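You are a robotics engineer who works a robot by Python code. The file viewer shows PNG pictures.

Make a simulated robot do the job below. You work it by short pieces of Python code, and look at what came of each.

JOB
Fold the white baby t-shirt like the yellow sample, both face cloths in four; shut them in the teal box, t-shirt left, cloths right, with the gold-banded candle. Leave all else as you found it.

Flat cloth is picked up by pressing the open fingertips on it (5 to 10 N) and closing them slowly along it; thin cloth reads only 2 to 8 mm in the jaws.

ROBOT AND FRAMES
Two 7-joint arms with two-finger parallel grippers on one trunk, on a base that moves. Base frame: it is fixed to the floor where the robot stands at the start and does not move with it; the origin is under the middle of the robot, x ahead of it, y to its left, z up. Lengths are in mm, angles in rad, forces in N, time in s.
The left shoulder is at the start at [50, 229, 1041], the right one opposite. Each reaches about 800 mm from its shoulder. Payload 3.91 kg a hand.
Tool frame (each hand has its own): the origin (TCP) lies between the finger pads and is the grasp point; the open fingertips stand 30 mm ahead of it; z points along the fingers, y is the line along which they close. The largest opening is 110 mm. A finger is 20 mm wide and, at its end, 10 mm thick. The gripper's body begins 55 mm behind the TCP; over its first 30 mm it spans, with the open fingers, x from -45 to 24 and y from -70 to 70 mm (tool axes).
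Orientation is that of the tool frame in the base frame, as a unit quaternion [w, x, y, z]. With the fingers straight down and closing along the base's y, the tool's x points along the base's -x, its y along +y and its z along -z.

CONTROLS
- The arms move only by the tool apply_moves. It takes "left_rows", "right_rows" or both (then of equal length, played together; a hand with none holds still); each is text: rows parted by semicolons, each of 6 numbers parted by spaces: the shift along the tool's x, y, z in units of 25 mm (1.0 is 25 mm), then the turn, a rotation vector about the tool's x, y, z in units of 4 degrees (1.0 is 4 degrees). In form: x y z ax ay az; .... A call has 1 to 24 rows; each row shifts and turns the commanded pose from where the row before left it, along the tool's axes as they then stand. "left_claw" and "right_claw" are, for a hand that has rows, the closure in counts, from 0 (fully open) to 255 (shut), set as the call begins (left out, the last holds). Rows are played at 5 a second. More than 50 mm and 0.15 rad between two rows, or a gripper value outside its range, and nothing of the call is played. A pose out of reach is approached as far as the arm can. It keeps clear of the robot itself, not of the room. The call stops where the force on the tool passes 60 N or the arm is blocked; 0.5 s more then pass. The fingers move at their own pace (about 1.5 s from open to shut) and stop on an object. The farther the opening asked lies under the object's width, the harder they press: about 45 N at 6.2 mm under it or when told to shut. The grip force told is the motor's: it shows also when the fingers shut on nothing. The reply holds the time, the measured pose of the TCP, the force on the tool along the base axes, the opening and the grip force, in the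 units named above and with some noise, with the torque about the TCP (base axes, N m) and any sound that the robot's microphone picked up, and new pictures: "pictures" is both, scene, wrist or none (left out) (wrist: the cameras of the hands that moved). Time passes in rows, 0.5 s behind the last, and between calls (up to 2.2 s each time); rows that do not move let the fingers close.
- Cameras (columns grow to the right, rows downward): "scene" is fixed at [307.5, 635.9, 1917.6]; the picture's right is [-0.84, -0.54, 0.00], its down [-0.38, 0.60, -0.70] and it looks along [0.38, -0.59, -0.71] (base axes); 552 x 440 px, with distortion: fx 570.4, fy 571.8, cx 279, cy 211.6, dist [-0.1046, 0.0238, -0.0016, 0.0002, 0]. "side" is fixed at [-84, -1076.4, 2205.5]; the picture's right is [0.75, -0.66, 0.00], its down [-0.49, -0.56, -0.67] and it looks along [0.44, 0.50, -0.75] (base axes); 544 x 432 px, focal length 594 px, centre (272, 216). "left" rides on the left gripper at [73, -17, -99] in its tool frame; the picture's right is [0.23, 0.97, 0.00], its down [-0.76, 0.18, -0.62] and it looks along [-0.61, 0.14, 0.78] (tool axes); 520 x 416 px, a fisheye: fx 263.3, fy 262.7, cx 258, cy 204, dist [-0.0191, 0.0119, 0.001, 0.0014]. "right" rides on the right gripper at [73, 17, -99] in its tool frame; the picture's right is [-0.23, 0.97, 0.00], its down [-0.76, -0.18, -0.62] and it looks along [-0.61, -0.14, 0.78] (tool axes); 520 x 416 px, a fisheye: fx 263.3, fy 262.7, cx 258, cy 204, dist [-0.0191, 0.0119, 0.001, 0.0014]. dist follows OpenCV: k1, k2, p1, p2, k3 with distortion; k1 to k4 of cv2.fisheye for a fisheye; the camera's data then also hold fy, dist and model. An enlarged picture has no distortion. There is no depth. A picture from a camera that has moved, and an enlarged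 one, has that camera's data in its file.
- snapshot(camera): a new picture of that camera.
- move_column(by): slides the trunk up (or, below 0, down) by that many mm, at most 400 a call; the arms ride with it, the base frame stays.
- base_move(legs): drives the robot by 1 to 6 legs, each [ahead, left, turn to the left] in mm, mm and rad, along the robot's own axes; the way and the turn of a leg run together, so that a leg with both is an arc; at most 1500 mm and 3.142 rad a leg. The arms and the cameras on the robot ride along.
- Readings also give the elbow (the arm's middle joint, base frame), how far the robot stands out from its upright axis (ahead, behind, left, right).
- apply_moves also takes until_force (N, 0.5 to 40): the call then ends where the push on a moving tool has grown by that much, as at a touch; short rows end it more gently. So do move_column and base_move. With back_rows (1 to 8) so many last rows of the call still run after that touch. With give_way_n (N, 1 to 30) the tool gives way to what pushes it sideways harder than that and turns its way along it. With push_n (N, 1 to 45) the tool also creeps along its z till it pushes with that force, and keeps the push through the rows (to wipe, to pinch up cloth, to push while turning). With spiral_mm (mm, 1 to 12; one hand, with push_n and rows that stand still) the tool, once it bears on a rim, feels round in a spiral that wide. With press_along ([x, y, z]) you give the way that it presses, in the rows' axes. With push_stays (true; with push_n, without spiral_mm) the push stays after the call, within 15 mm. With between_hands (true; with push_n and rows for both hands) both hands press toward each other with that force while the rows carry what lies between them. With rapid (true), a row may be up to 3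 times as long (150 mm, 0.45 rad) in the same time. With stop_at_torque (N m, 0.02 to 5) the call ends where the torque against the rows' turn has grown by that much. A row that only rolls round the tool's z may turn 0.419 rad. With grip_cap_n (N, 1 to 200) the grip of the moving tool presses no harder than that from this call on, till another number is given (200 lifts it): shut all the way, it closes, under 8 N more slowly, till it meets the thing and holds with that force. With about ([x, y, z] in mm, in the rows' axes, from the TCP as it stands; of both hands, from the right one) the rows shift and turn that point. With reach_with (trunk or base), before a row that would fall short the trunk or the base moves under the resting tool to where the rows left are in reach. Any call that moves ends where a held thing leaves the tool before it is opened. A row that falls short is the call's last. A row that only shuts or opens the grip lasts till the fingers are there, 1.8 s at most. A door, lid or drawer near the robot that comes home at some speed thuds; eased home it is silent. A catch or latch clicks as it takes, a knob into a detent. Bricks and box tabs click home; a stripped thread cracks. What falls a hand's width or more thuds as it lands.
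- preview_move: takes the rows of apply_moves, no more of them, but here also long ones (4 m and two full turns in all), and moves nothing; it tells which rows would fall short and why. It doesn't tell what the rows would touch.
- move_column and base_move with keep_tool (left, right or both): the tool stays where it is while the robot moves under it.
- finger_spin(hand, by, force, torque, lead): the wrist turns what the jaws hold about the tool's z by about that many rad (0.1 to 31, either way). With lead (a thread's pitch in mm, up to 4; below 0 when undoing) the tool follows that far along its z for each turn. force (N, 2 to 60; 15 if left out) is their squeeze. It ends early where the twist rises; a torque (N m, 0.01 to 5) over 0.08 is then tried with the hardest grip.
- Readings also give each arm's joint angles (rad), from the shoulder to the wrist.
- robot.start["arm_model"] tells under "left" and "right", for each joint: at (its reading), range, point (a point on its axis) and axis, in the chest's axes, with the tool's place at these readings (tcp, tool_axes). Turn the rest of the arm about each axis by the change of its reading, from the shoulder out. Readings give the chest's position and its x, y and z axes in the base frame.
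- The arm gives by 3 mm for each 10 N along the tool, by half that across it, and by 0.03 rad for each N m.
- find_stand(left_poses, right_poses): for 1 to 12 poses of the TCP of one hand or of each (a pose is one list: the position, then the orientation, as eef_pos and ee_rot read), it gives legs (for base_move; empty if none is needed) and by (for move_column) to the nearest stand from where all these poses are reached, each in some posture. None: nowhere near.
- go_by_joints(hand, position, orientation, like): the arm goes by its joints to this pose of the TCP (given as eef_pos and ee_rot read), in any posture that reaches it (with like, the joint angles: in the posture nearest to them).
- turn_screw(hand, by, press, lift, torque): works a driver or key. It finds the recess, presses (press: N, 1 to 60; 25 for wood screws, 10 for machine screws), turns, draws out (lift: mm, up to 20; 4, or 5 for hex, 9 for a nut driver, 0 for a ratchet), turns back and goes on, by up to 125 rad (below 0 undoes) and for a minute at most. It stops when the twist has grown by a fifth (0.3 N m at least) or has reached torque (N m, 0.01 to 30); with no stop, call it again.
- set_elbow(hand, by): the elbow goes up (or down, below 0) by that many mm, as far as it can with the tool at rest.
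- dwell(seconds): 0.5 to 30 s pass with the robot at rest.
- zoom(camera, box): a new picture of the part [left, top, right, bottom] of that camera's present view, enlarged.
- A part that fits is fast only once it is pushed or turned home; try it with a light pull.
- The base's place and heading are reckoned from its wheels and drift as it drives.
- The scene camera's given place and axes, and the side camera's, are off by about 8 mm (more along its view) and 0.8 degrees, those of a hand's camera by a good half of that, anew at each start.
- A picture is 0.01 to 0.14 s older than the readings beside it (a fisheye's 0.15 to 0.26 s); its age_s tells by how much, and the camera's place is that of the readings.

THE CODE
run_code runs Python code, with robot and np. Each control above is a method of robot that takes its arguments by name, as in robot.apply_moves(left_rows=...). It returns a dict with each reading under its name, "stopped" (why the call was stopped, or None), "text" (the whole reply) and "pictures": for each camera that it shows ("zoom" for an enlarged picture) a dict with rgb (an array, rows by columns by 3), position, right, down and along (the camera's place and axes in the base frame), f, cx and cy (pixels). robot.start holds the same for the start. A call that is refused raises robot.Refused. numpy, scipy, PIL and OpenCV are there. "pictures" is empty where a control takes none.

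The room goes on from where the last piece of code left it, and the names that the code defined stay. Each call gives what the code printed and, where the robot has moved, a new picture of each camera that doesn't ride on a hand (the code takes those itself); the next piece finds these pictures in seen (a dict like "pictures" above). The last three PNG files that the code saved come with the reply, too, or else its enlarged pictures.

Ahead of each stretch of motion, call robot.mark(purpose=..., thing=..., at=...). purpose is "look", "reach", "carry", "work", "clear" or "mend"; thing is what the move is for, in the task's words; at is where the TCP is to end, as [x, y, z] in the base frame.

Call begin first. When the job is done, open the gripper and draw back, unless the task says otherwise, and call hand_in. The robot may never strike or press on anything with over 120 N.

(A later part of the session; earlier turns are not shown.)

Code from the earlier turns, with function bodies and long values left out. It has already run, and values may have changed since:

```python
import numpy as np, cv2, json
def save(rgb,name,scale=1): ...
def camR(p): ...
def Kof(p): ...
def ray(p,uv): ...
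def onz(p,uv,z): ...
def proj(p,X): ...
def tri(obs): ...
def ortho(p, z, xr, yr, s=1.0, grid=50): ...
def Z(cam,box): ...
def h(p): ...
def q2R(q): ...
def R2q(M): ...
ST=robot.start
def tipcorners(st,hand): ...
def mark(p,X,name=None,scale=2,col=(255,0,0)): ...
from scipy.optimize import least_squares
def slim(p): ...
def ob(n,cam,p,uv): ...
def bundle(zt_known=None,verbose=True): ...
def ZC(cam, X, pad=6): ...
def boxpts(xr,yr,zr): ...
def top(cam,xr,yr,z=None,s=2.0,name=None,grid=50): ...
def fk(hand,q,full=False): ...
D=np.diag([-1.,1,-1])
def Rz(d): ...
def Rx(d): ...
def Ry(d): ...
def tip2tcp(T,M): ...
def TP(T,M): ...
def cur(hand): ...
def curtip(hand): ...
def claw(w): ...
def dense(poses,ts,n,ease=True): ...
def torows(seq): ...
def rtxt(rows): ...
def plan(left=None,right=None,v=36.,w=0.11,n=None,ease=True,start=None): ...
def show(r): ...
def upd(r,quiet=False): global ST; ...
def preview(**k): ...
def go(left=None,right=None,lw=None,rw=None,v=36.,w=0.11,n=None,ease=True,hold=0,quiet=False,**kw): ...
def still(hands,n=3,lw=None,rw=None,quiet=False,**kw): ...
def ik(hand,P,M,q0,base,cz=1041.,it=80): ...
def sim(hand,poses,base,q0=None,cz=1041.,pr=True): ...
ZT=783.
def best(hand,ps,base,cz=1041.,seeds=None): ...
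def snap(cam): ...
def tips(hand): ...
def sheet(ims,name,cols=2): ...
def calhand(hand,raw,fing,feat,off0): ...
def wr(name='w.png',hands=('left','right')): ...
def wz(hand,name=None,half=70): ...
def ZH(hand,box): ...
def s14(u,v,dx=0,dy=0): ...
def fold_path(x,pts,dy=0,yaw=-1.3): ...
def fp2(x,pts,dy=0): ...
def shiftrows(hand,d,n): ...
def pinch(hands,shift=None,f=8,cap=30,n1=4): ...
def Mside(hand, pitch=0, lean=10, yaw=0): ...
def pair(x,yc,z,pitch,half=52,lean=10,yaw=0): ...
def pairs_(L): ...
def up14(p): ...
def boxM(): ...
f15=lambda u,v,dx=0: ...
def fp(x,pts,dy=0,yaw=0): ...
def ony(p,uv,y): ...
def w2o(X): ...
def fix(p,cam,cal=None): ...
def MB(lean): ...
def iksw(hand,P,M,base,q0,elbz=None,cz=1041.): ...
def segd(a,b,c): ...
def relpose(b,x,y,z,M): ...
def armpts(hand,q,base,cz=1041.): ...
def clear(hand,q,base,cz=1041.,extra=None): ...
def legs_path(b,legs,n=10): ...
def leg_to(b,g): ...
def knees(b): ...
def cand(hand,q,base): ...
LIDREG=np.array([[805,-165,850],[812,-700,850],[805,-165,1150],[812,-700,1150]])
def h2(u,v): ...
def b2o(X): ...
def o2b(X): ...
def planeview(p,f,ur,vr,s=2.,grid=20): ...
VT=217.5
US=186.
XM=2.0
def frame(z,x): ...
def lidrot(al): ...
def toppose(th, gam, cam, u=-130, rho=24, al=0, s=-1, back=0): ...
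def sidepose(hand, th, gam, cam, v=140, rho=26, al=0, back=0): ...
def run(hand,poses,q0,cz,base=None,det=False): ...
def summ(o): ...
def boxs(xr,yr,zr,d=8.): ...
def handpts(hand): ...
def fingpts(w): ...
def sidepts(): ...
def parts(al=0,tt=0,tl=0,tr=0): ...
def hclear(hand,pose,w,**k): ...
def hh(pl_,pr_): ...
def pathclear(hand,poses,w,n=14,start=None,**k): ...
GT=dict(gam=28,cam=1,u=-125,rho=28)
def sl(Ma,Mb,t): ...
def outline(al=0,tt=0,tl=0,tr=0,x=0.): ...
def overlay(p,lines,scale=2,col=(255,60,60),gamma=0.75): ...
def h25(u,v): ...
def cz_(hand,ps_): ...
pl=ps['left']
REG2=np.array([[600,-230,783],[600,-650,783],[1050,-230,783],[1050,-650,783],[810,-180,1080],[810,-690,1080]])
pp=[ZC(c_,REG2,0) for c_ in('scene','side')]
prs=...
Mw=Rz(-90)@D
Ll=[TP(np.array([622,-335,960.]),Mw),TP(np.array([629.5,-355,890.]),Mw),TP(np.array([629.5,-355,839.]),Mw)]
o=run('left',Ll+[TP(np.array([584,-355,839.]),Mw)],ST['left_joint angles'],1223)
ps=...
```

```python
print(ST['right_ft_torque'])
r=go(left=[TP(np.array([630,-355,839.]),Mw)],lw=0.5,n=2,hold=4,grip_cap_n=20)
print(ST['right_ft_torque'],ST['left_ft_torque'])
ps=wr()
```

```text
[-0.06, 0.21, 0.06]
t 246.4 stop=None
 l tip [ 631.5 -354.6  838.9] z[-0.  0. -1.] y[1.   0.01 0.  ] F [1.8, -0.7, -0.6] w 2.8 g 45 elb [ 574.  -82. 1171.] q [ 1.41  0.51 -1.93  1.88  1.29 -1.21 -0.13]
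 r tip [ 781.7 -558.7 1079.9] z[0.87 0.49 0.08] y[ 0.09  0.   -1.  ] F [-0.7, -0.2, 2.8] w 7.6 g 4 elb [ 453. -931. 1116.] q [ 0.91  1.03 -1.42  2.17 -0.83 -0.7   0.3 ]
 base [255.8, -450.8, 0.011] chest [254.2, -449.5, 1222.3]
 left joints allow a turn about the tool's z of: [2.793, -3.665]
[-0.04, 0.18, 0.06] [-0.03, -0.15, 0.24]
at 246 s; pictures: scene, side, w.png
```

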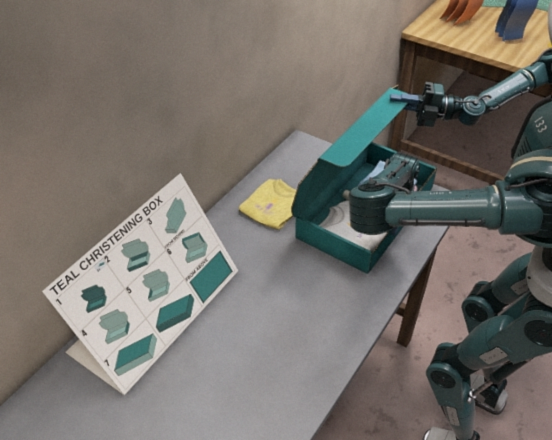

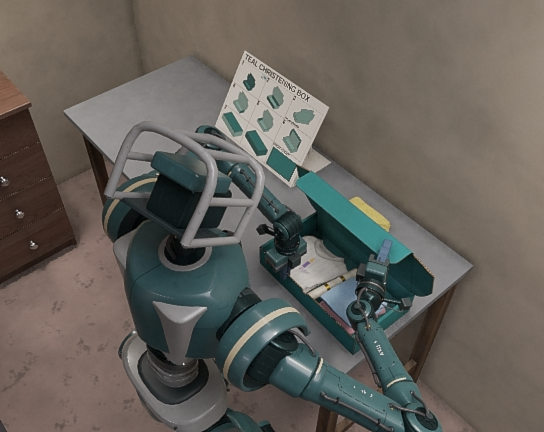

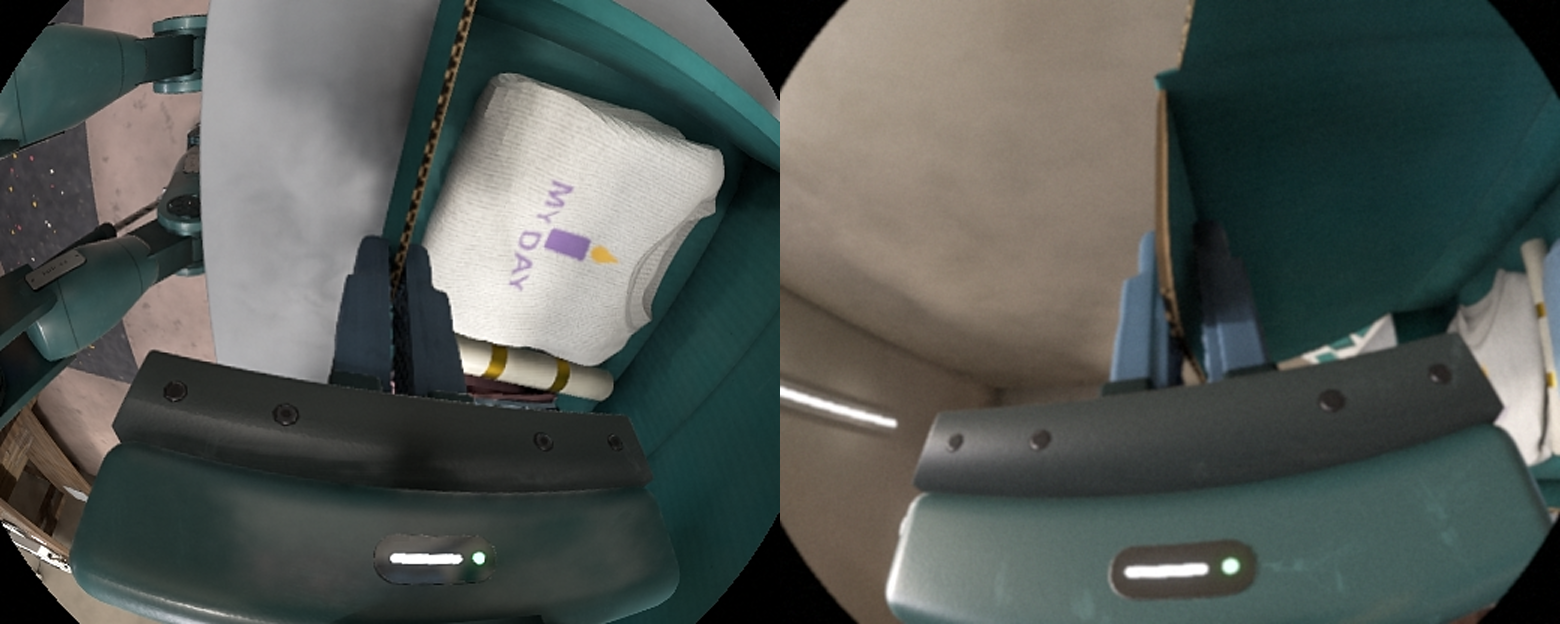

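```python
BO=np.array([805.,-435.,861.]); BYAW=0.3
ths=[100,106,113,120,127,134]
Rr=cz_('right',[toppose(t,**GT) for t in ths]); Ll=[TP(np.array([x,-355,839.]),Mw) for x in(621,610,599,590,586,586)]
print(hclear('right',Rr[-1],8,tt=128),hh(Ll[-1],Rr[-1]))
if 'every row' in preview(left=Ll,right=Rr,v=10.,w=0.08):
    robot.mark(purpose='work',thing='top flap of the teal box lid',at=np.round(Rr[-1][0]).tolist())
    r=go(left=Ll,right=Rr,v=10.,w=0.08,hold=2); print(ST['right_ft_torque'],ST['left_ft_torque'])
    ps={hd:snap(hd) for hd in('left','right')}
    sheet([overlay(ps[hd],outline(tt=128),1.5) for hd in('left','right')],'w.png')
    pp=[ZC(c_,LIDREG,4) for c_ in('scene','side')]; sheet([overlay(p,outline(tt=128),1.4) for p in pp],'z.png')
```

```text
{'lid': (18, 4), 'top': (22, 0), 'fl': (313, 302), 'fr': (18, 42), 'tray': (28, 133)} 167
9 rows: every row is in reach
t 247.6 stop=stopped in row 3 (right hand): the held thing left the tool; the commanded pose is now the measured one
 l tip [ 614.1 -356.4  838.9] z[ 0.01 -0.   -1.  ] y[1.   0.02 0.01] F [1.8, -0.6, -0.1] w 2.8 g 19 elb [ 572.  -78. 1169.] q [ 1.4   0.52 -1.93  1.94  1.25 -1.22 -0.05]
 r tip [ 783.4 -559.4 1074.2] z[0.86 0.47 0.21] y[ 0.24  0.   -0.97] F [-0.5, -0.7, 3.5] w 7.2 g 2 elb [ 451. -921. 1094.] q [ 0.81  0.98 -1.4   2.08 -1.15 -0.75  0.44]
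 base [255.8, -450.8, 0.011] chest [254.1, -449.5, 1222.3]
 left joints allow a turn about the tool's z of: [2.967, -3.665] | right joints allow a turn about the tool's z of: [5.76, -3.665] | stopped in row 3 (right hand): the held thing left the tool; the commanded pose is now the measured one
[-0.03, 0.05, 0.01] [0.05, -0.06, 0.38]
at 248 s; pictures: scene, side, w.png, z.png
```

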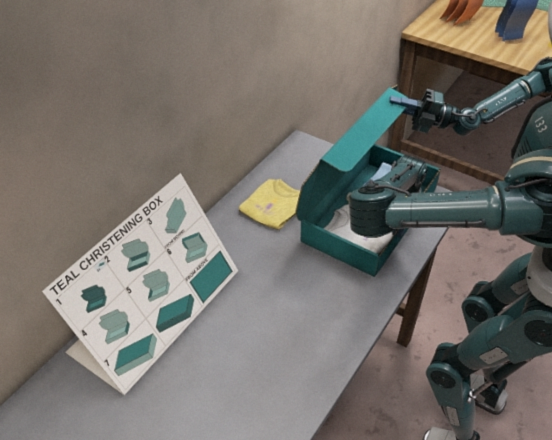

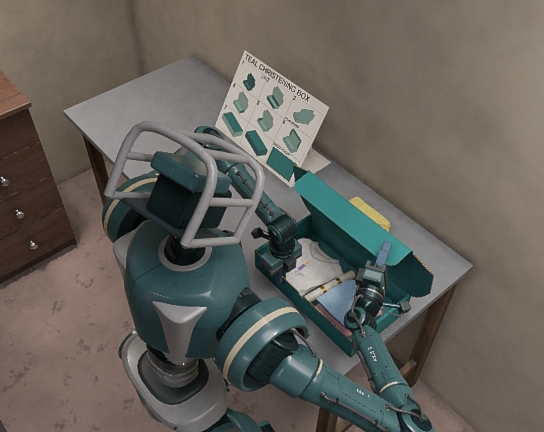

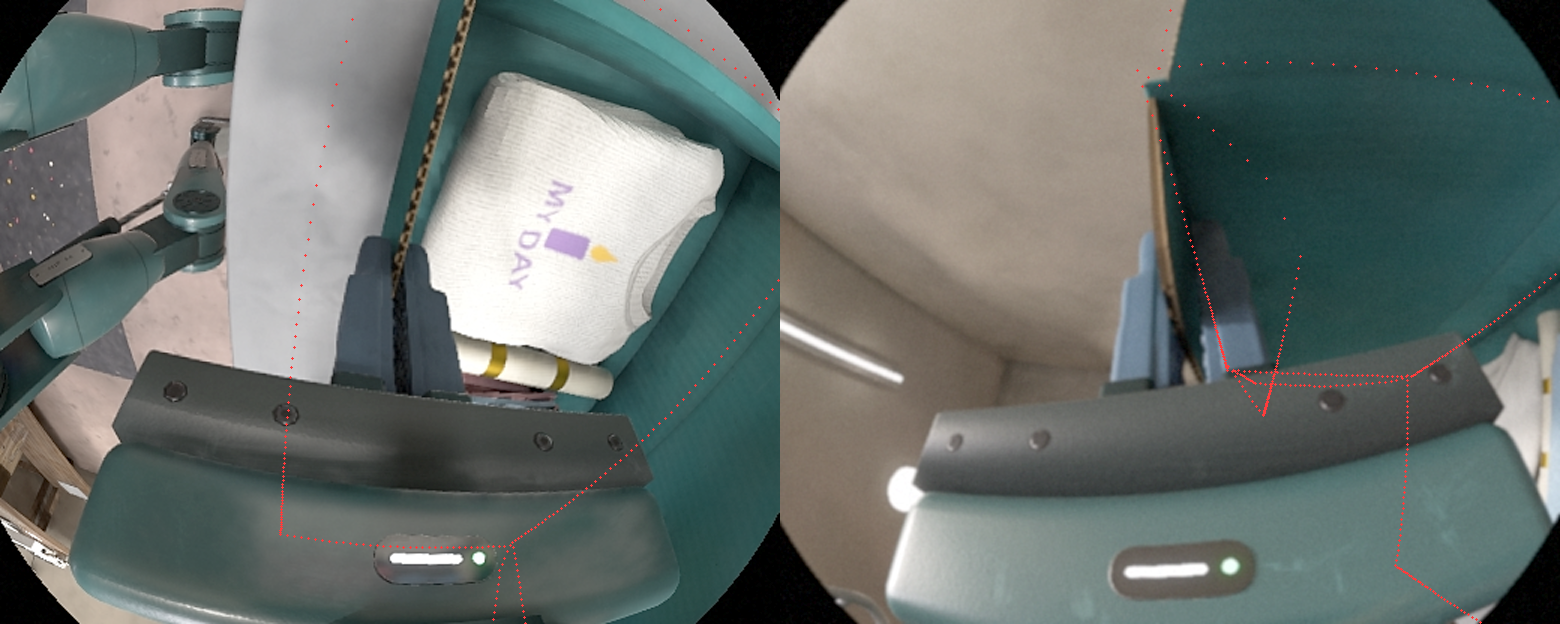

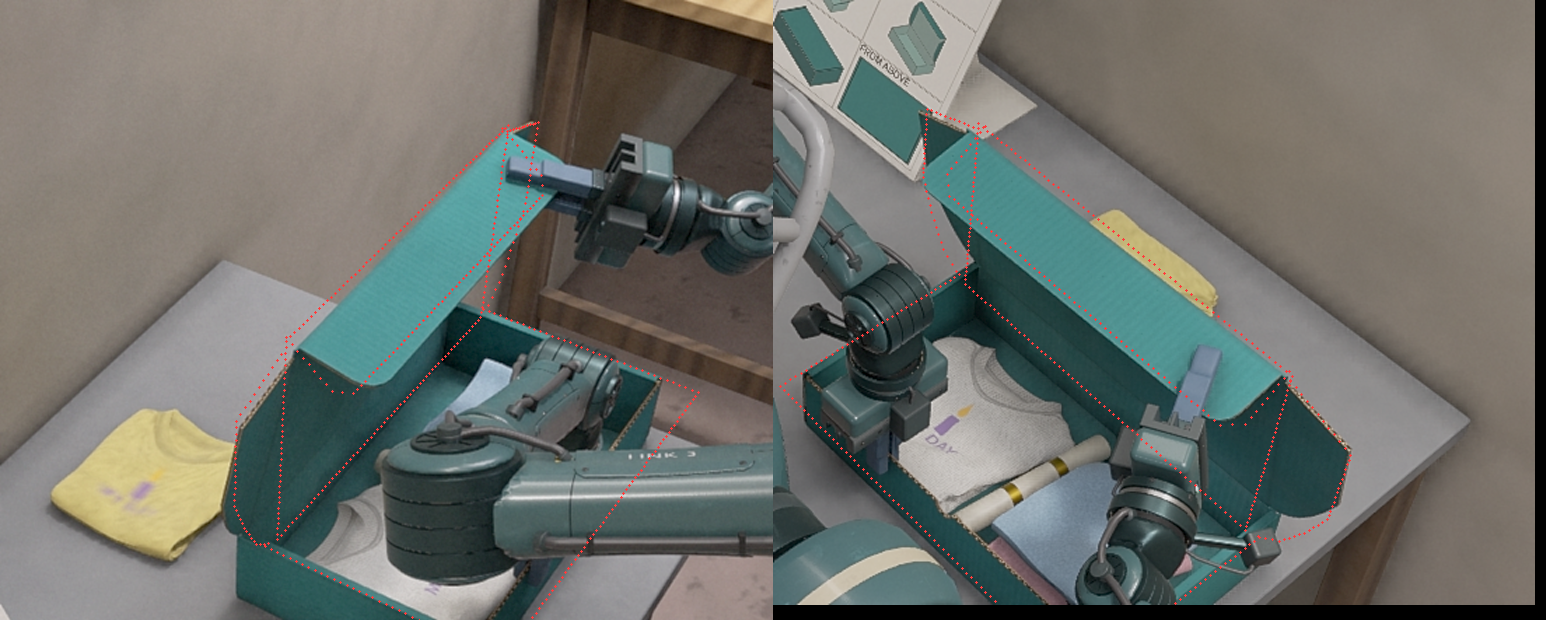

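```python
GT2=dict(GT,rho=22)
def tp2(t,**k):
    P,M=toppose(t,**dict(GT2,**k)); return (P+np.array([-2.5,0,-0.5]),M)
r=robot.apply_moves(right_rows='0 0 0 0 0 0',right_claw=255,grip_cap_n=15); upd(r); print(ST['right_ft_torque'])
ths=[110,116,122,128,134]
Rr=[tp2(t) for t in ths]; Ll=[TP(np.array([x,-356,839.]),Rz(-0.8)@Mw) for x in(605,596,589,585,585)]
print(hclear('right',Rr[-1],3,tt=134),hh(Ll[-1],Rr[-1]))
if not r['stopped'] and 'every row' in preview(left=Ll,right=Rr,v=10.,w=0.08):
    r=go(left=Ll,right=Rr,v=10.,w=0.08,hold=2); print(ST['right_ft_torque'],ST['left_ft_torque'])
    ps={hd:snap(hd) for hd in('left','right')}
    sheet([overlay(ps[hd],outline(tt=134),1.5) for hd in('left','right')],'w.png')
    pp=[ZC(c_,LIDREG,4) for c_ in('scene','side')]; sheet([overlay(p,outline(tt=134),1.4) for p in pp],'z.png')
```

```text
t 248.2 stop=None
 l tip [ 614.3 -356.4  838.9] z[ 0.01 -0.   -1.  ] y[1.   0.02 0.01] F [1.6, -0.8, -0.1] w 2.8 g 20 elb [ 572.  -78. 1169.] q [ 1.4   0.52 -1.93  1.94  1.25 -1.22 -0.05]
 r tip [ 783.2 -559.3 1074.3] z[0.86 0.47 0.21] y[ 0.24  0.01 -0.97] F [-0.6, -0.5, 2.9] w 2.8 g 19 elb [ 451. -921. 1094.] q [ 0.81  0.98 -1.4   2.08 -1.15 -0.75  0.44]
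 base [255.8, -450.8, 0.011] chest [254.2, -449.5, 1222.3]
 right joints allow a turn about the tool's z of: [5.76, -3.665]
[0.14, 0.13, 0.01]
{'lid': (19, 7), 'top': (20, 0), 'fl': (314, 302), 'fr': (19, 44), 'tray': (31, 138)} 166
7 rows: every row is in reach
t 250.2 stop=None
 l tip [ 588.  -356.9  839.6] z[ 0.01 -0.01 -1.  ] y[ 1.   -0.01  0.01] F [5.3, -3.7, -0.3] w 3.6 g 23 elb [ 570.  -74. 1166.] q [ 1.39  0.53 -1.95  2.03  1.2  -1.23  0.  ]
 r tip [ 789.6 -558.4 1065.5] z[0.62 0.47 0.63] y[ 0.7   0.02 -0.71] F [-1.4, 2.5, 6.3] w 2.8 g 19 elb [ 477. -875. 1052.] q [ 0.76  0.76 -1.45  1.62 -1.92 -1.11  0.83]
 base [255.8, -450.8, 0.011] chest [254.1, -449.3, 1222.3]
 left joints allow a turn about the tool's z of: [3.142, -3.665] | right joints allow a turn about the tool's z of: [2.094, -4.363]
[0.38, -0.04, 0.2] [-0.02, -0.17, 0.45]
at 250 s; pictures: scene, side, w.png, z.png
```

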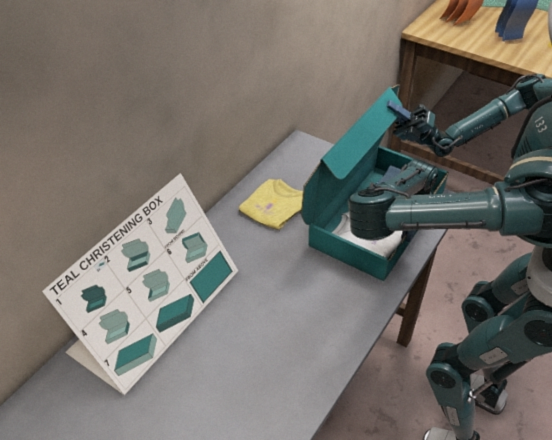

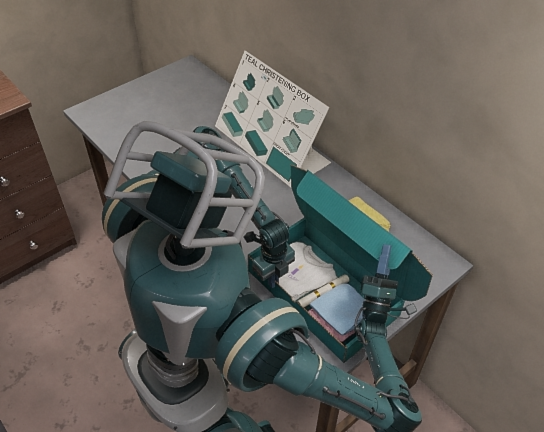

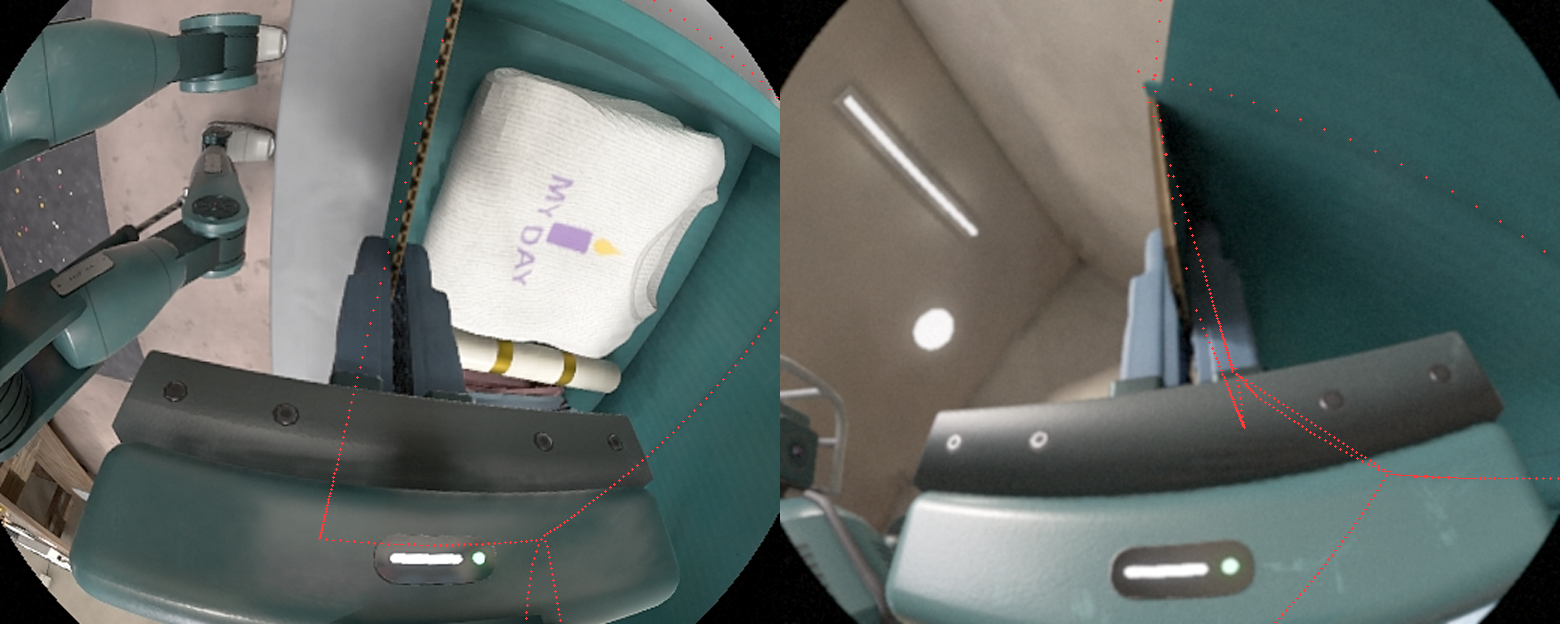

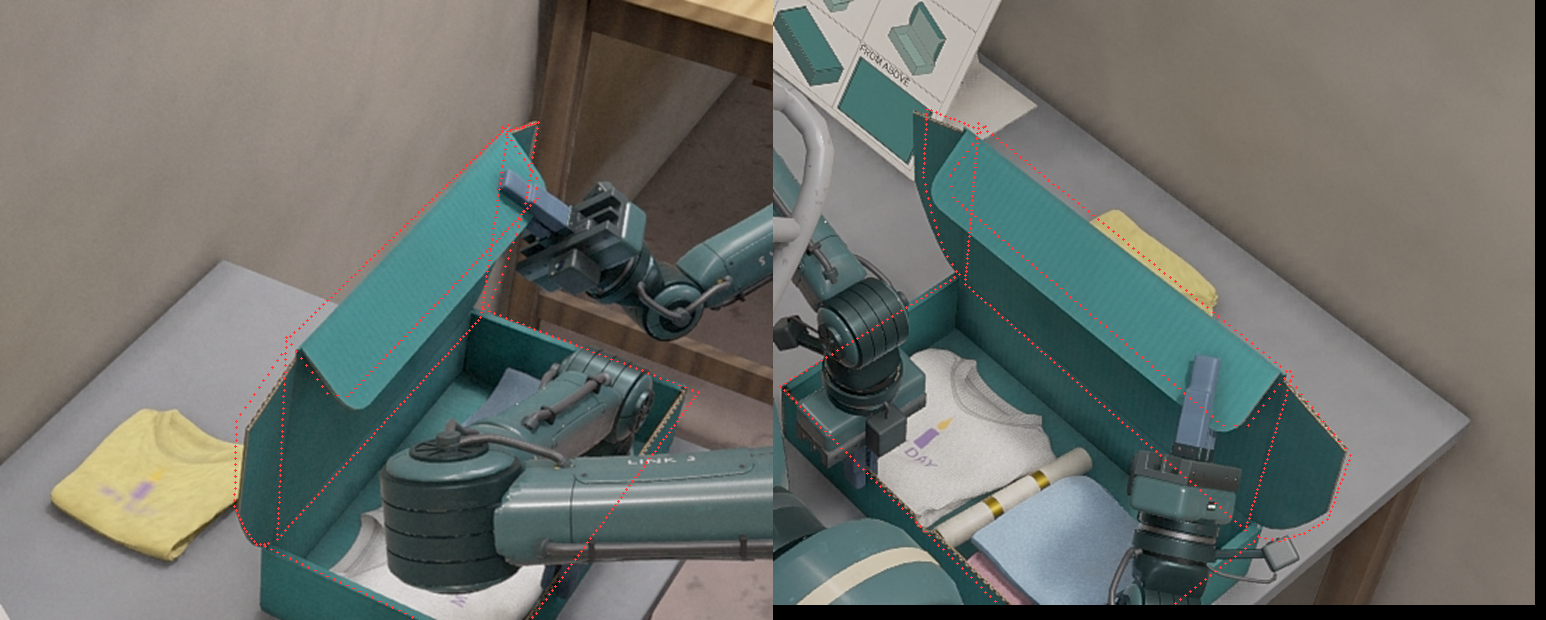

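```python
robot.mark(purpose='clear',thing='top flap of the teal box lid',at=np.round(tp2(103,back=12)[0]).tolist())
r=go(right=[tp2(120,back=6),tp2(103,back=12)],rw=46,w=0.11,hold=2); print(ST['right_ft_torque'],ST['left_ft_torque'])
ps={hd:snap(hd) for hd in('left','right')}
sheet([overlay(ps[hd],outline(tt=100),1.5) for hd in('left','right')],'w.png')
pp=[ZC(c_,LIDREG,4) for c_ in('scene','side')]
save(overlay(pp[0],[],2),'a.png'); save(overlay(pp[1],[],2),'b.png')
```

```text
t 251.7 stop=None
 l tip [ 585.7 -355.4  839. ] z[-0. -0. -1.] y[ 1.   -0.01  0.  ] F [1.6, 0.3, -0.4] w 3.2 g 20 elb [ 569.  -74. 1166.] q [ 1.39  0.53 -1.95  2.04  1.2  -1.23 -0.  ]
 r tip [ 774.  -567.5 1067.4] z[0.86 0.47 0.19] y[ 0.22 -0.02 -0.98] F [-0.3, -0.3, 0.9] w 46.8 g 0 elb [ 440. -928. 1094.] q [ 0.76  1.01 -1.37  2.12 -1.14 -0.74  0.4 ]
 base [255.8, -450.8, 0.011] chest [254.4, -449.4, 1222.2]
 right joints allow a turn about the tool's z of: [5.585, -3.665]
[0.0, -0.02, 0.0] [0.0, -0.04, 0.38]
at 252 s; pictures: scene, side, w.png, a.png, b.png
```

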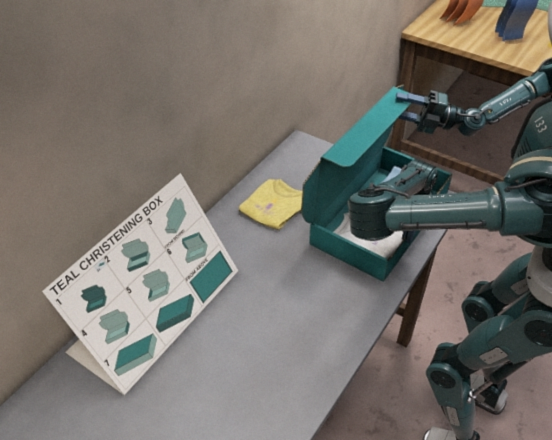

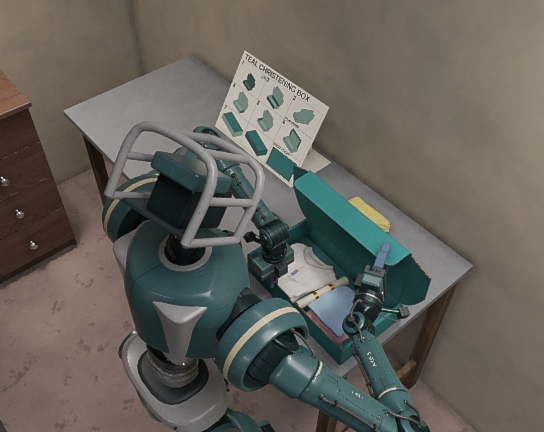

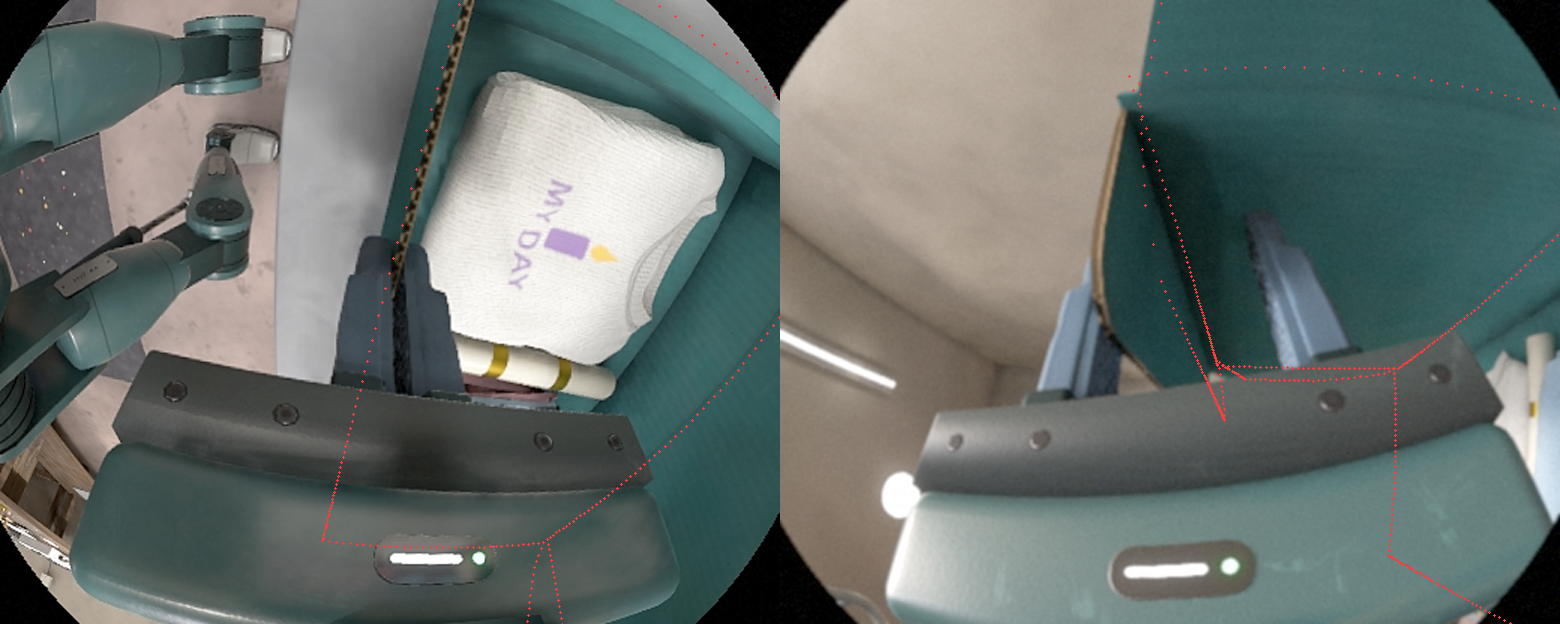

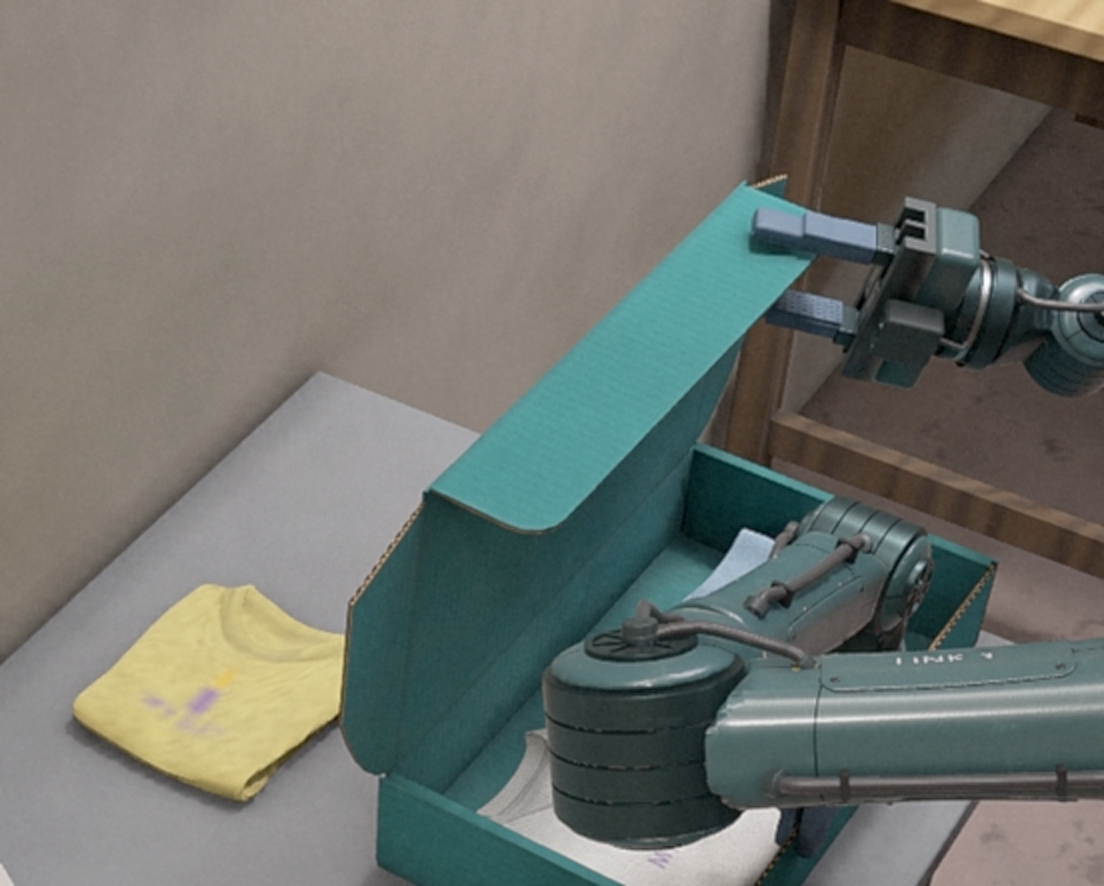

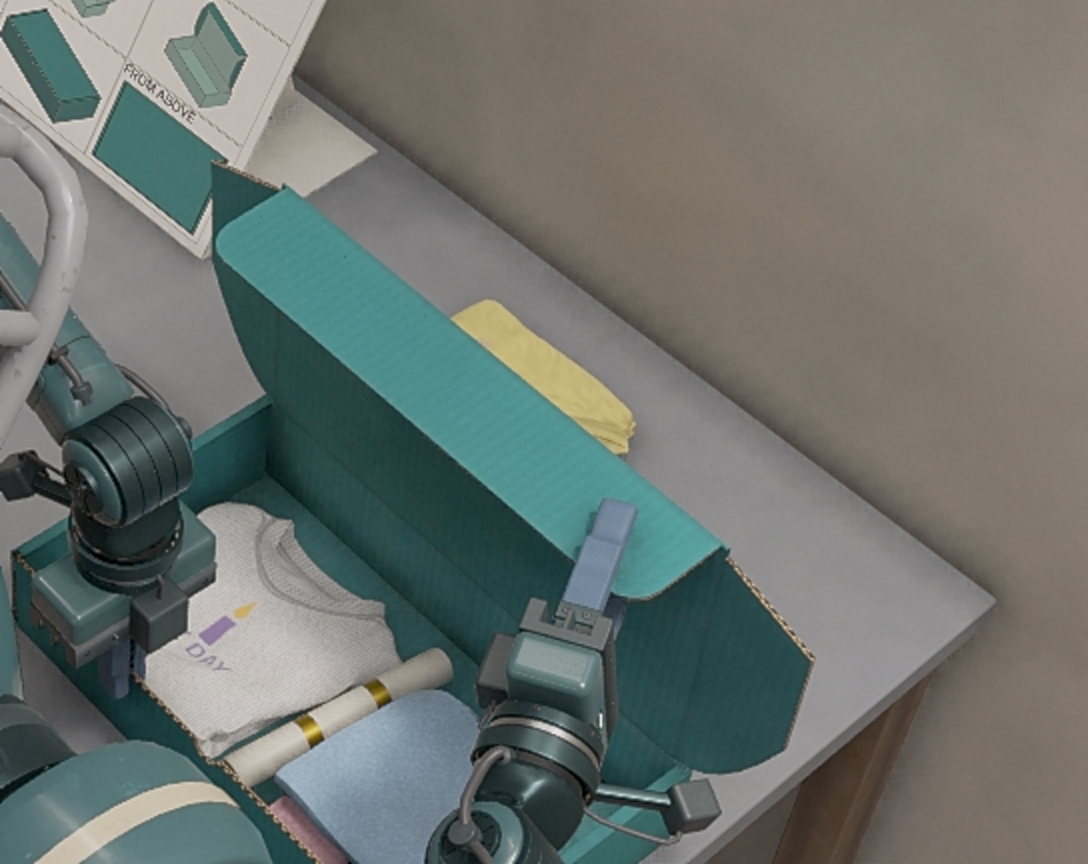

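```python
STATE=dict(x=805.,y=-435.,yaw=1.5,al=2.,tt=88.,tl=0.,tr=0.)
def mpt(S,part,p):
    p=np.array(p,float); L=lidrot(S['al'])
    if part=='tray': X=p
    elif part=='lid': X=L@(p-[XM,0,0])+[XM,0,0]
    elif part=='top': X=L@(Ry(-S['tt'])@p+[0,0,VT])+[XM,0,0]
    elif part=='fl': X=L@(Rz(S['tl'])@p+[0,US,0])+[XM,0,0]
    elif part=='fr': X=L@(Rz(-S['tr'])@(p*[1,-1,1])+[0,-US,0])+[XM,0,0]
    return Rz(S['yaw'])@X+[S['x'],S['y'],861.]
def fitbox(obs,keys,S0_=None,pr=True):
    S=dict(S0_ or STATE)
    def res(v):
        S.update(zip(keys,v)); out=[]
        for p,uv,part,pt in obs:
            d=ray(p,uv)[0]; o=np.array(p['position'],float)
            if np.ndim(pt)==2:
                A,B=mpt(S,part,pt[0]),mpt(S,part,pt[1]); n=np.cross(d,B-A); out.append((A-o)@n/np.linalg.norm(n))
            else:
                X=mpt(S,part,pt)-o; out+=list(X-d*(X@d))
        return np.array(out)
    s=least_squares(res,[S[k] for k in keys]); res(s.x)
    if pr: print({k:round(float(v),1) for k,v in S.items()},'rms %.1f max %.1f'%(np.sqrt(np.mean(s.fun**2)),np.abs(s.fun).max()))
    return S
A_,B_=pp
EDGE=[[1,-160,68.5],[1,160,68.5]]
obs=[(A_,h2(351,603),'fl',[0,69,185]),(B_,h2(213,162),'fl',[0,69,185]),(A_,h2(786,176),'fr',[0,69,185]),(B_,h2(813,660),'fr',[0,69,185]),
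 (A_,h2(425,492),'lid',[2,186,VT+1]),(B_,h2(285,185),'lid',[2,186,VT+1]),(A_,h2(742,183),'lid',[2,-186,VT+1]),(B_,h2(729,549),'lid',[2,-186,VT+1]),
 (A_,h2(996,563),'tray',[-220,-197,0]),(B_,h2(14,552),'tray',[-220,197,0]),(A_,h2(378,863),'tray',[3,198,-78]),(A_,h2(694,446),'tray',[0,-190,0]),(B_,h2(271,399),'tray',[0,190,0]),
 (A_,h2(600,481),'top',EDGE),(A_,h2(760,315),'top',EDGE),(B_,h2(260,296),'top',EDGE),(B_,h2(550,540),'top',EDGE)]
STATE=fitbox(obs,['x','y','yaw','al','tt'])
```

```text
{'x': 804.8, 'y': -436.7, 'yaw': -0.1, 'al': 3.3, 'tt': 95.6, 'tl': 0.0, 'tr': 0.0} rms 0.9 max 2.4
at 252 s; pictures: none, as the robot has not moved
```

```python
def outl(S):
    top_=[[0,-181,0],[0,-181,52],[0,-176,64],[0,-163,68.5],[0,163,68.5],[0,176,64],[0,181,52],[0,181,0]]
    sd=[[0,0,211],[0,69,185],[0,69,95],[0,54,58],[0,34,22],[0,14,6],[0,0,0]]
    L=[('top',top_),('fl',sd),('fr',sd),('lid',[[2,-US,0],[2,-US,VT],[2,US,VT],[2,US,0],[2,-US,0]]),('tray',[[3,198,0],[-220,198,0],[-220,-198,0],[3,-198,0]])]
    return [np.array([mpt(S,k,p) for p in v]) for k,v in L]
def view(S,hands=('left','right'),reg=None,name='z.png'):
    global ps,pp
    ps={hd:snap(hd) for hd in hands}; O=outl(S) if S else []
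    sheet([overlay(ps[hd],O,1.5) for hd in hands],'w.png')
    pp=[ZC(c_,LIDREG if reg is None else reg,4) for c_ in('scene','side')]
    save(overlay(pp[0],O,2),'a.png'); save(overlay(pp[1],O,2),'b.png')
view(STATE)
```

```text
at 252 s; pictures: w.png, a.png, b.png
```

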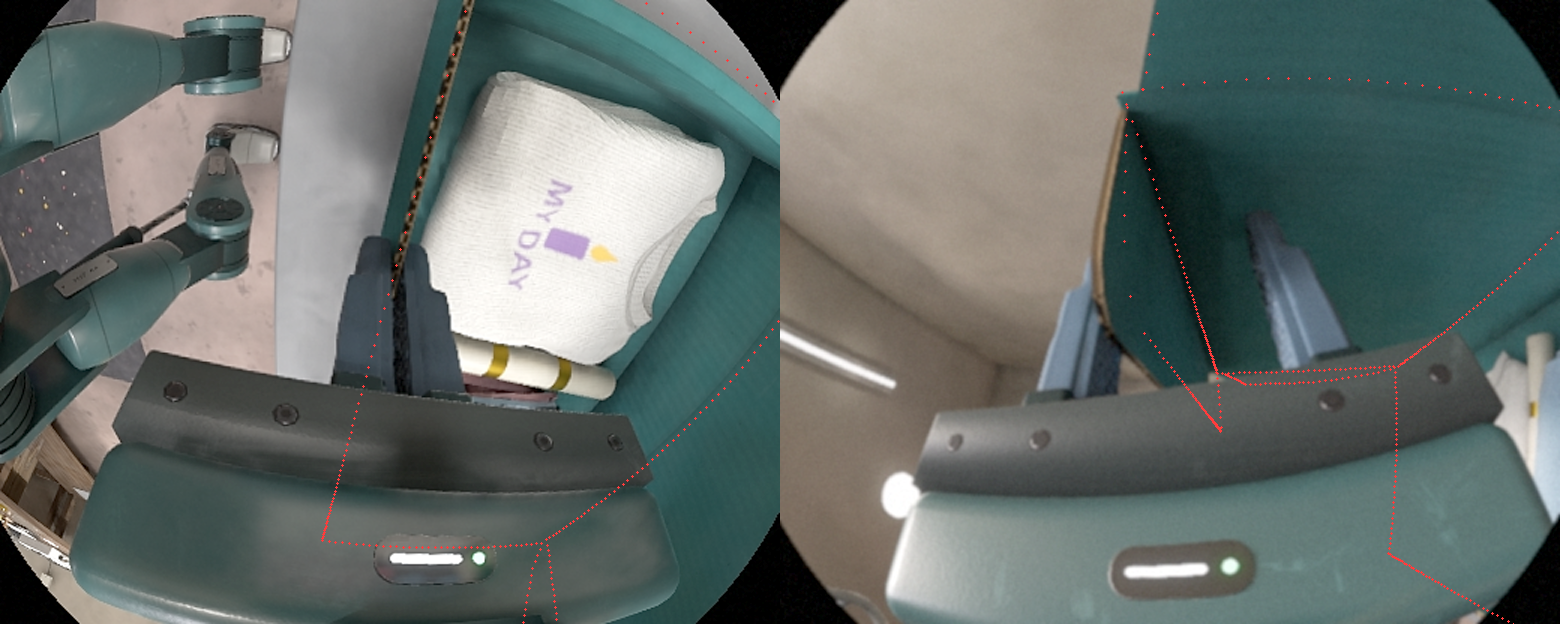

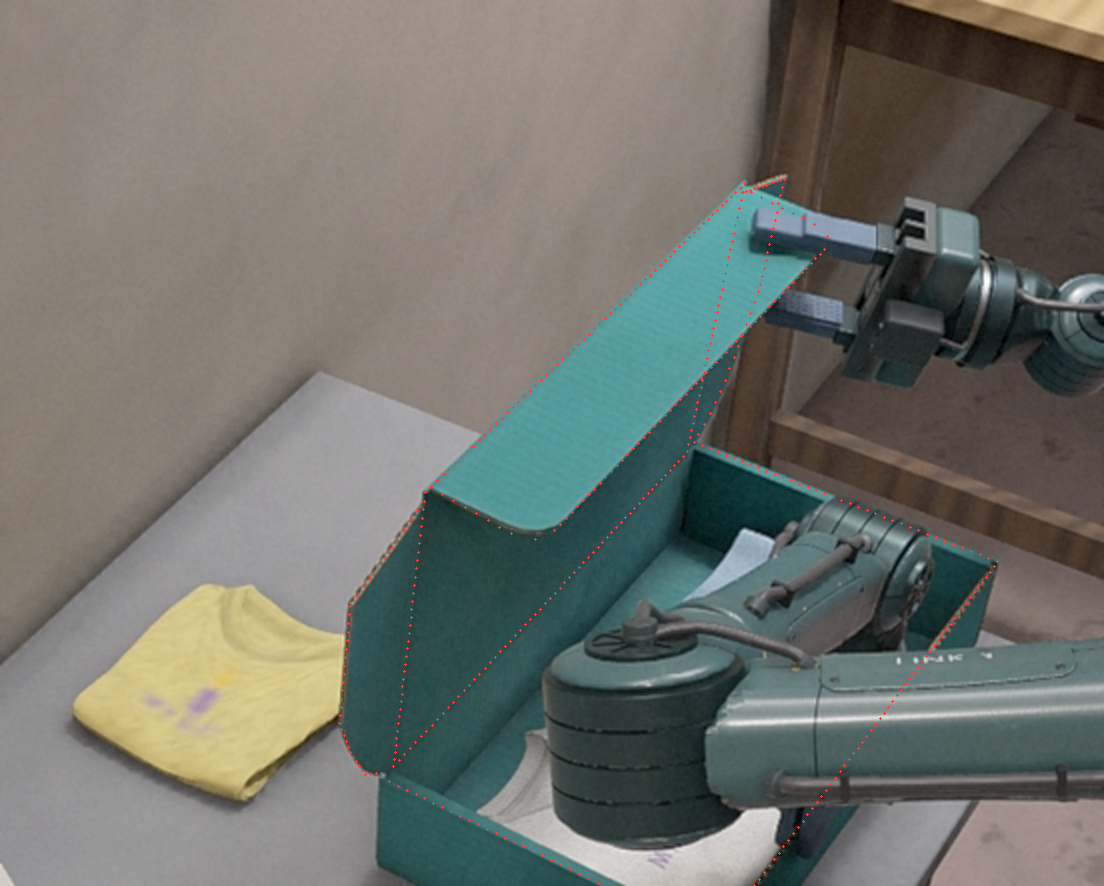

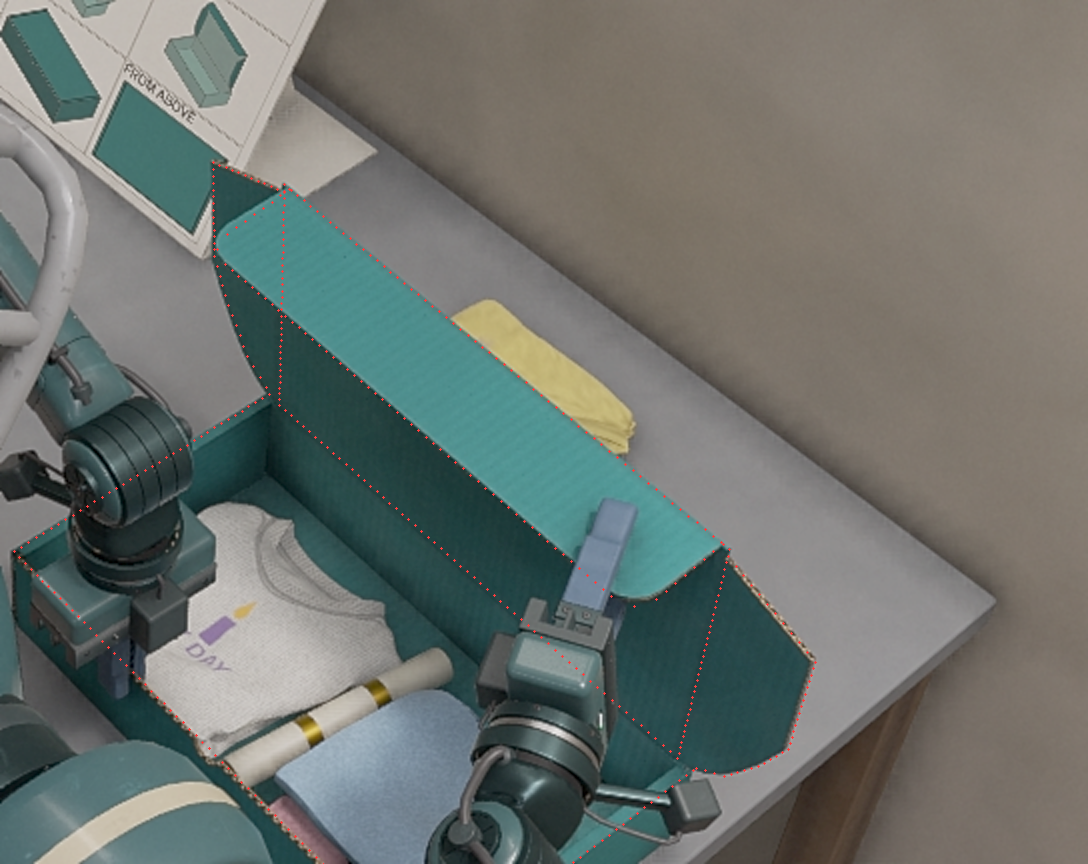

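```python
BO=np.array([STATE['x'],STATE['y'],861.]); BYAW=STATE['yaw']
def SG(hand,th,al,back=0,gam=42,v=157,rho=42): return sidepose(hand,th,gam,1,v=v,rho=rho,al=al,back=back)
seqTA=[(0,3.3),(20,3.3),(40,3.3),(60,3.3),(80,5),(92,9),(93,20),(93,32),(93,44),(93,52),(93,58)]
for th,al in [(0,3.3),(60,3.3),(93,9),(93,44),(93,58)]: print(th,al,hclear('left',SG('left',th,al),3,al=al,tt=94,tl=th,tr=th))
preR=SG('right',0,3.3,back=62); preL=SG('left',0,3.3,back=62)
outR=tp2(103,back=70)
Rr=[outR,TP(np.array([735,-690,1085.]),sl(outR[1],preR[1],.55)),preR]
Ll=[TP(np.array([590,-345,900.]),Mw),TP(np.array([700,-185,1035.]),sl(Mw,preL[1],.6)),preL]
for hd,Ps in(('left',Ll),('right',Rr)):
    print(hd,pathclear(hd,Ps,30,n=20,al=3.3,tt=94))
    for czz in(1223,):
        o=run(hd,Ps+[SG(hd,*a) for a in seqTA]+[SG(hd,93,58,back=50)],ST[hd+'_joint angles'],czz); print(czz,summ(o))
        for a in o: print('   %.0f %.2f m %.2f j%d'%a[:4],np.round(a[4]),np.round(a[5]),np.round(a[6],2))
```

```text
0 3.3 {'lid': (73, 34), 'top': (77, 64), 'fl': (46, 1), 'fr': (439, 406), 'tray': (225, 153)}
60 3.3 {'lid': (73, 34), 'top': (33, 27), 'fl': (46, 1), 'fr': (362, 381), 'tray': (173, 147)}
93 9 {'lid': (70, 33), 'top': (24, 7), 'fl': (46, 1), 'fr': (301, 347), 'tray': (145, 141)}
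93 44 {'lid': (70, 33), 'top': (24, 7), 'fl': (46, 1), 'fr': (301, 347), 'tray': (33, 74)}
93 58 {'lid': (70, 33), 'top': (24, 7), 'fl': (46, 1), 'fr': (301, 347), 'tray': (14, 25)}
left {'lid': (78, 73), 'top': (27, 57), 'fl': (80, 18), 'fr': (264, 318), 'tray': (62, 10)}
1223 err 0/0.00 margin 0.09(j5) q4 1.21..2.42
   0 0.00 m 0.38 j3 [ 565.  -57. 1201.] [ 590. -345. 1120.] [ 1.51  0.6  -1.88  2.13  1.34 -1.31 -0.02]
   0 0.00 m 0.71 j5 [ 434.   61. 1234.] [ 694.  -91. 1234.] [ 1.67  1.18 -1.65  1.79  1.96 -1.3  -1.04]
   0 0.00 m 0.58 j4 [ 489.   28. 1224.] [ 786.  -20. 1227.] [ 1.57  0.98 -1.56  1.21  2.28 -1.39 -1.43]
   0 0.00 m 0.60 j4 [ 500.   19. 1207.] [ 789.  -61. 1181.] [ 1.49  0.93 -1.59  1.28  2.26 -1.24 -1.41]
   0 0.00 m 0.75 j4 [ 453.   51. 1214.] [ 724.  -73. 1177.] [ 1.52  1.12 -1.65  1.62  2.12 -0.9  -0.98]
   0 0.00 m 0.61 j3 [ 425.   65. 1224.] [ 667. -106. 1174.] [ 1.62  1.21 -1.78  1.91  1.7  -0.65 -0.3 ]
   0 0.00 m 0.39 j3 [ 428.   64. 1226.] [ 625. -156. 1172.] [ 1.63  1.21 -1.82  2.12  1.04 -0.71  0.61]
   0 0.00 m 0.26 j3 [ 460.   47. 1215.] [ 594. -218. 1164.] [ 1.54  1.09 -1.76  2.26  0.63 -1.06  1.27]
   0 0.00 m 0.20 j3 [ 488.   28. 1199.] [ 570. -257. 1148.] [ 1.47  0.97 -1.75  2.32  0.44 -1.33  1.58]
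   0 0.00 m 0.10 j3 [ 480.   29. 1170.] [ 520. -260. 1098.] [ 1.32  0.98 -1.86  2.42 -0.   -1.44  1.76]
   0 0.00 m 0.12 j3 [ 473.   24. 1133.] [ 477. -260. 1034.] [ 1.14  0.95 -1.99  2.39 -0.48 -1.56  1.9 ]
   0 0.00 m 0.27 j3 [ 470.    8. 1096.] [ 448. -260.  962.] [ 0.98  0.87 -2.1   2.24 -0.87 -1.69  2.03]
   0 0.00 m 0.23 j5 [ 469.   -7. 1070.] [ 437. -260.  911.] [ 0.88  0.8  -2.13  2.08 -1.05 -1.77  2.11]
   0 0.00 m 0.17 j5 [ 466.  -20. 1051.] [ 434. -260.  872.] [ 0.81  0.74 -2.14  1.94 -1.16 -1.84  2.17]
   0 0.00 m 0.09 j5 [ 445.  -21. 1033.] [ 385. -262.  864.] [ 0.7   0.74 -2.16  1.97 -1.27 -1.92  2.12]
right {'lid': (73, 12), 'top': (21, 2), 'fl': (335, 309), 'fr': (71, 27), 'tray': (96, 152)}
1223 err 0/0.00 margin 0.04(j5) q4 1.30..2.41
   0 0.00 m 0.30 j3 [ 403. -951. 1111.] [ 533. -697. 1015.] [ 0.67  1.15 -1.39  2.22 -1.29 -0.8   0.52]
   0 0.00 m 0.36 j3 [ 348. -986. 1219.] [ 597. -818. 1199.] [ 1.45  1.51 -1.54  2.16  1.69 -0.49 -1.25]
   0 0.00 m 0.62 j4 [ 494. -926. 1219.] [ 785. -853. 1227.] [ 1.55  1.   -1.52  1.3   2.24 -1.34 -1.35]
   0 0.00 m 0.65 j4 [ 506. -915. 1203.] [ 788. -812. 1181.] [ 1.47  0.94 -1.55  1.35  2.22 -1.2  -1.33]
   0 0.00 m 0.82 j4 [ 463. -946. 1211.] [ 723. -800. 1177.] [ 1.5   1.12 -1.62  1.68  2.04 -0.87 -0.88]
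   0 0.00 m 0.56 j3 [ 439. -959. 1221.] [ 667. -767. 1174.] [ 1.58  1.2  -1.74  1.96  1.58 -0.65 -0.16]
   0 0.00 m 0.36 j3 [ 447. -955. 1219.] [ 625. -717. 1172.] [ 1.57  1.18 -1.75  2.16  0.96 -0.77  0.72]
   0 0.00 m 0.24 j3 [ 484. -932. 1206.] [ 593. -655. 1164.] [ 1.49  1.04 -1.7   2.27  0.61 -1.15  1.32]
   0 0.00 m 0.19 j3 [ 512. -908. 1189.] [ 570. -616. 1148.] [ 1.42  0.91 -1.7   2.32  0.43 -1.42  1.61]
   0 0.00 m 0.10 j3 [ 507. -907. 1159.] [ 519. -612. 1098.] [ 1.28  0.9  -1.82  2.41  0.01 -1.54  1.77]
   0 0.00 m 0.13 j3 [ 500. -899. 1122.] [ 476. -612. 1034.] [ 1.12  0.86 -1.98  2.39 -0.46 -1.66  1.89]
   0 0.00 m 0.23 j5 [ 495. -883. 1084.] [ 448. -612.  962.] [ 0.97  0.79 -2.1   2.23 -0.84 -1.78  2.  ]
   0 0.00 m 0.16 j5 [ 490. -868. 1060.] [ 437. -612.  911.] [ 0.88  0.72 -2.14  2.08 -1.02 -1.85  2.07]
   0 0.00 m 0.11 j5 [ 484. -856. 1041.] [ 434. -612.  872.] [ 0.81  0.67 -2.14  1.94 -1.13 -1.9   2.12]
   0 0.00 m 0.04 j5 [ 459. -857. 1020.] [ 385. -610.  864.] [ 0.68  0.67 -2.14  1.96 -1.26 -1.96  2.07]
at 252 s; pictures: none, as the robot has not moved
```

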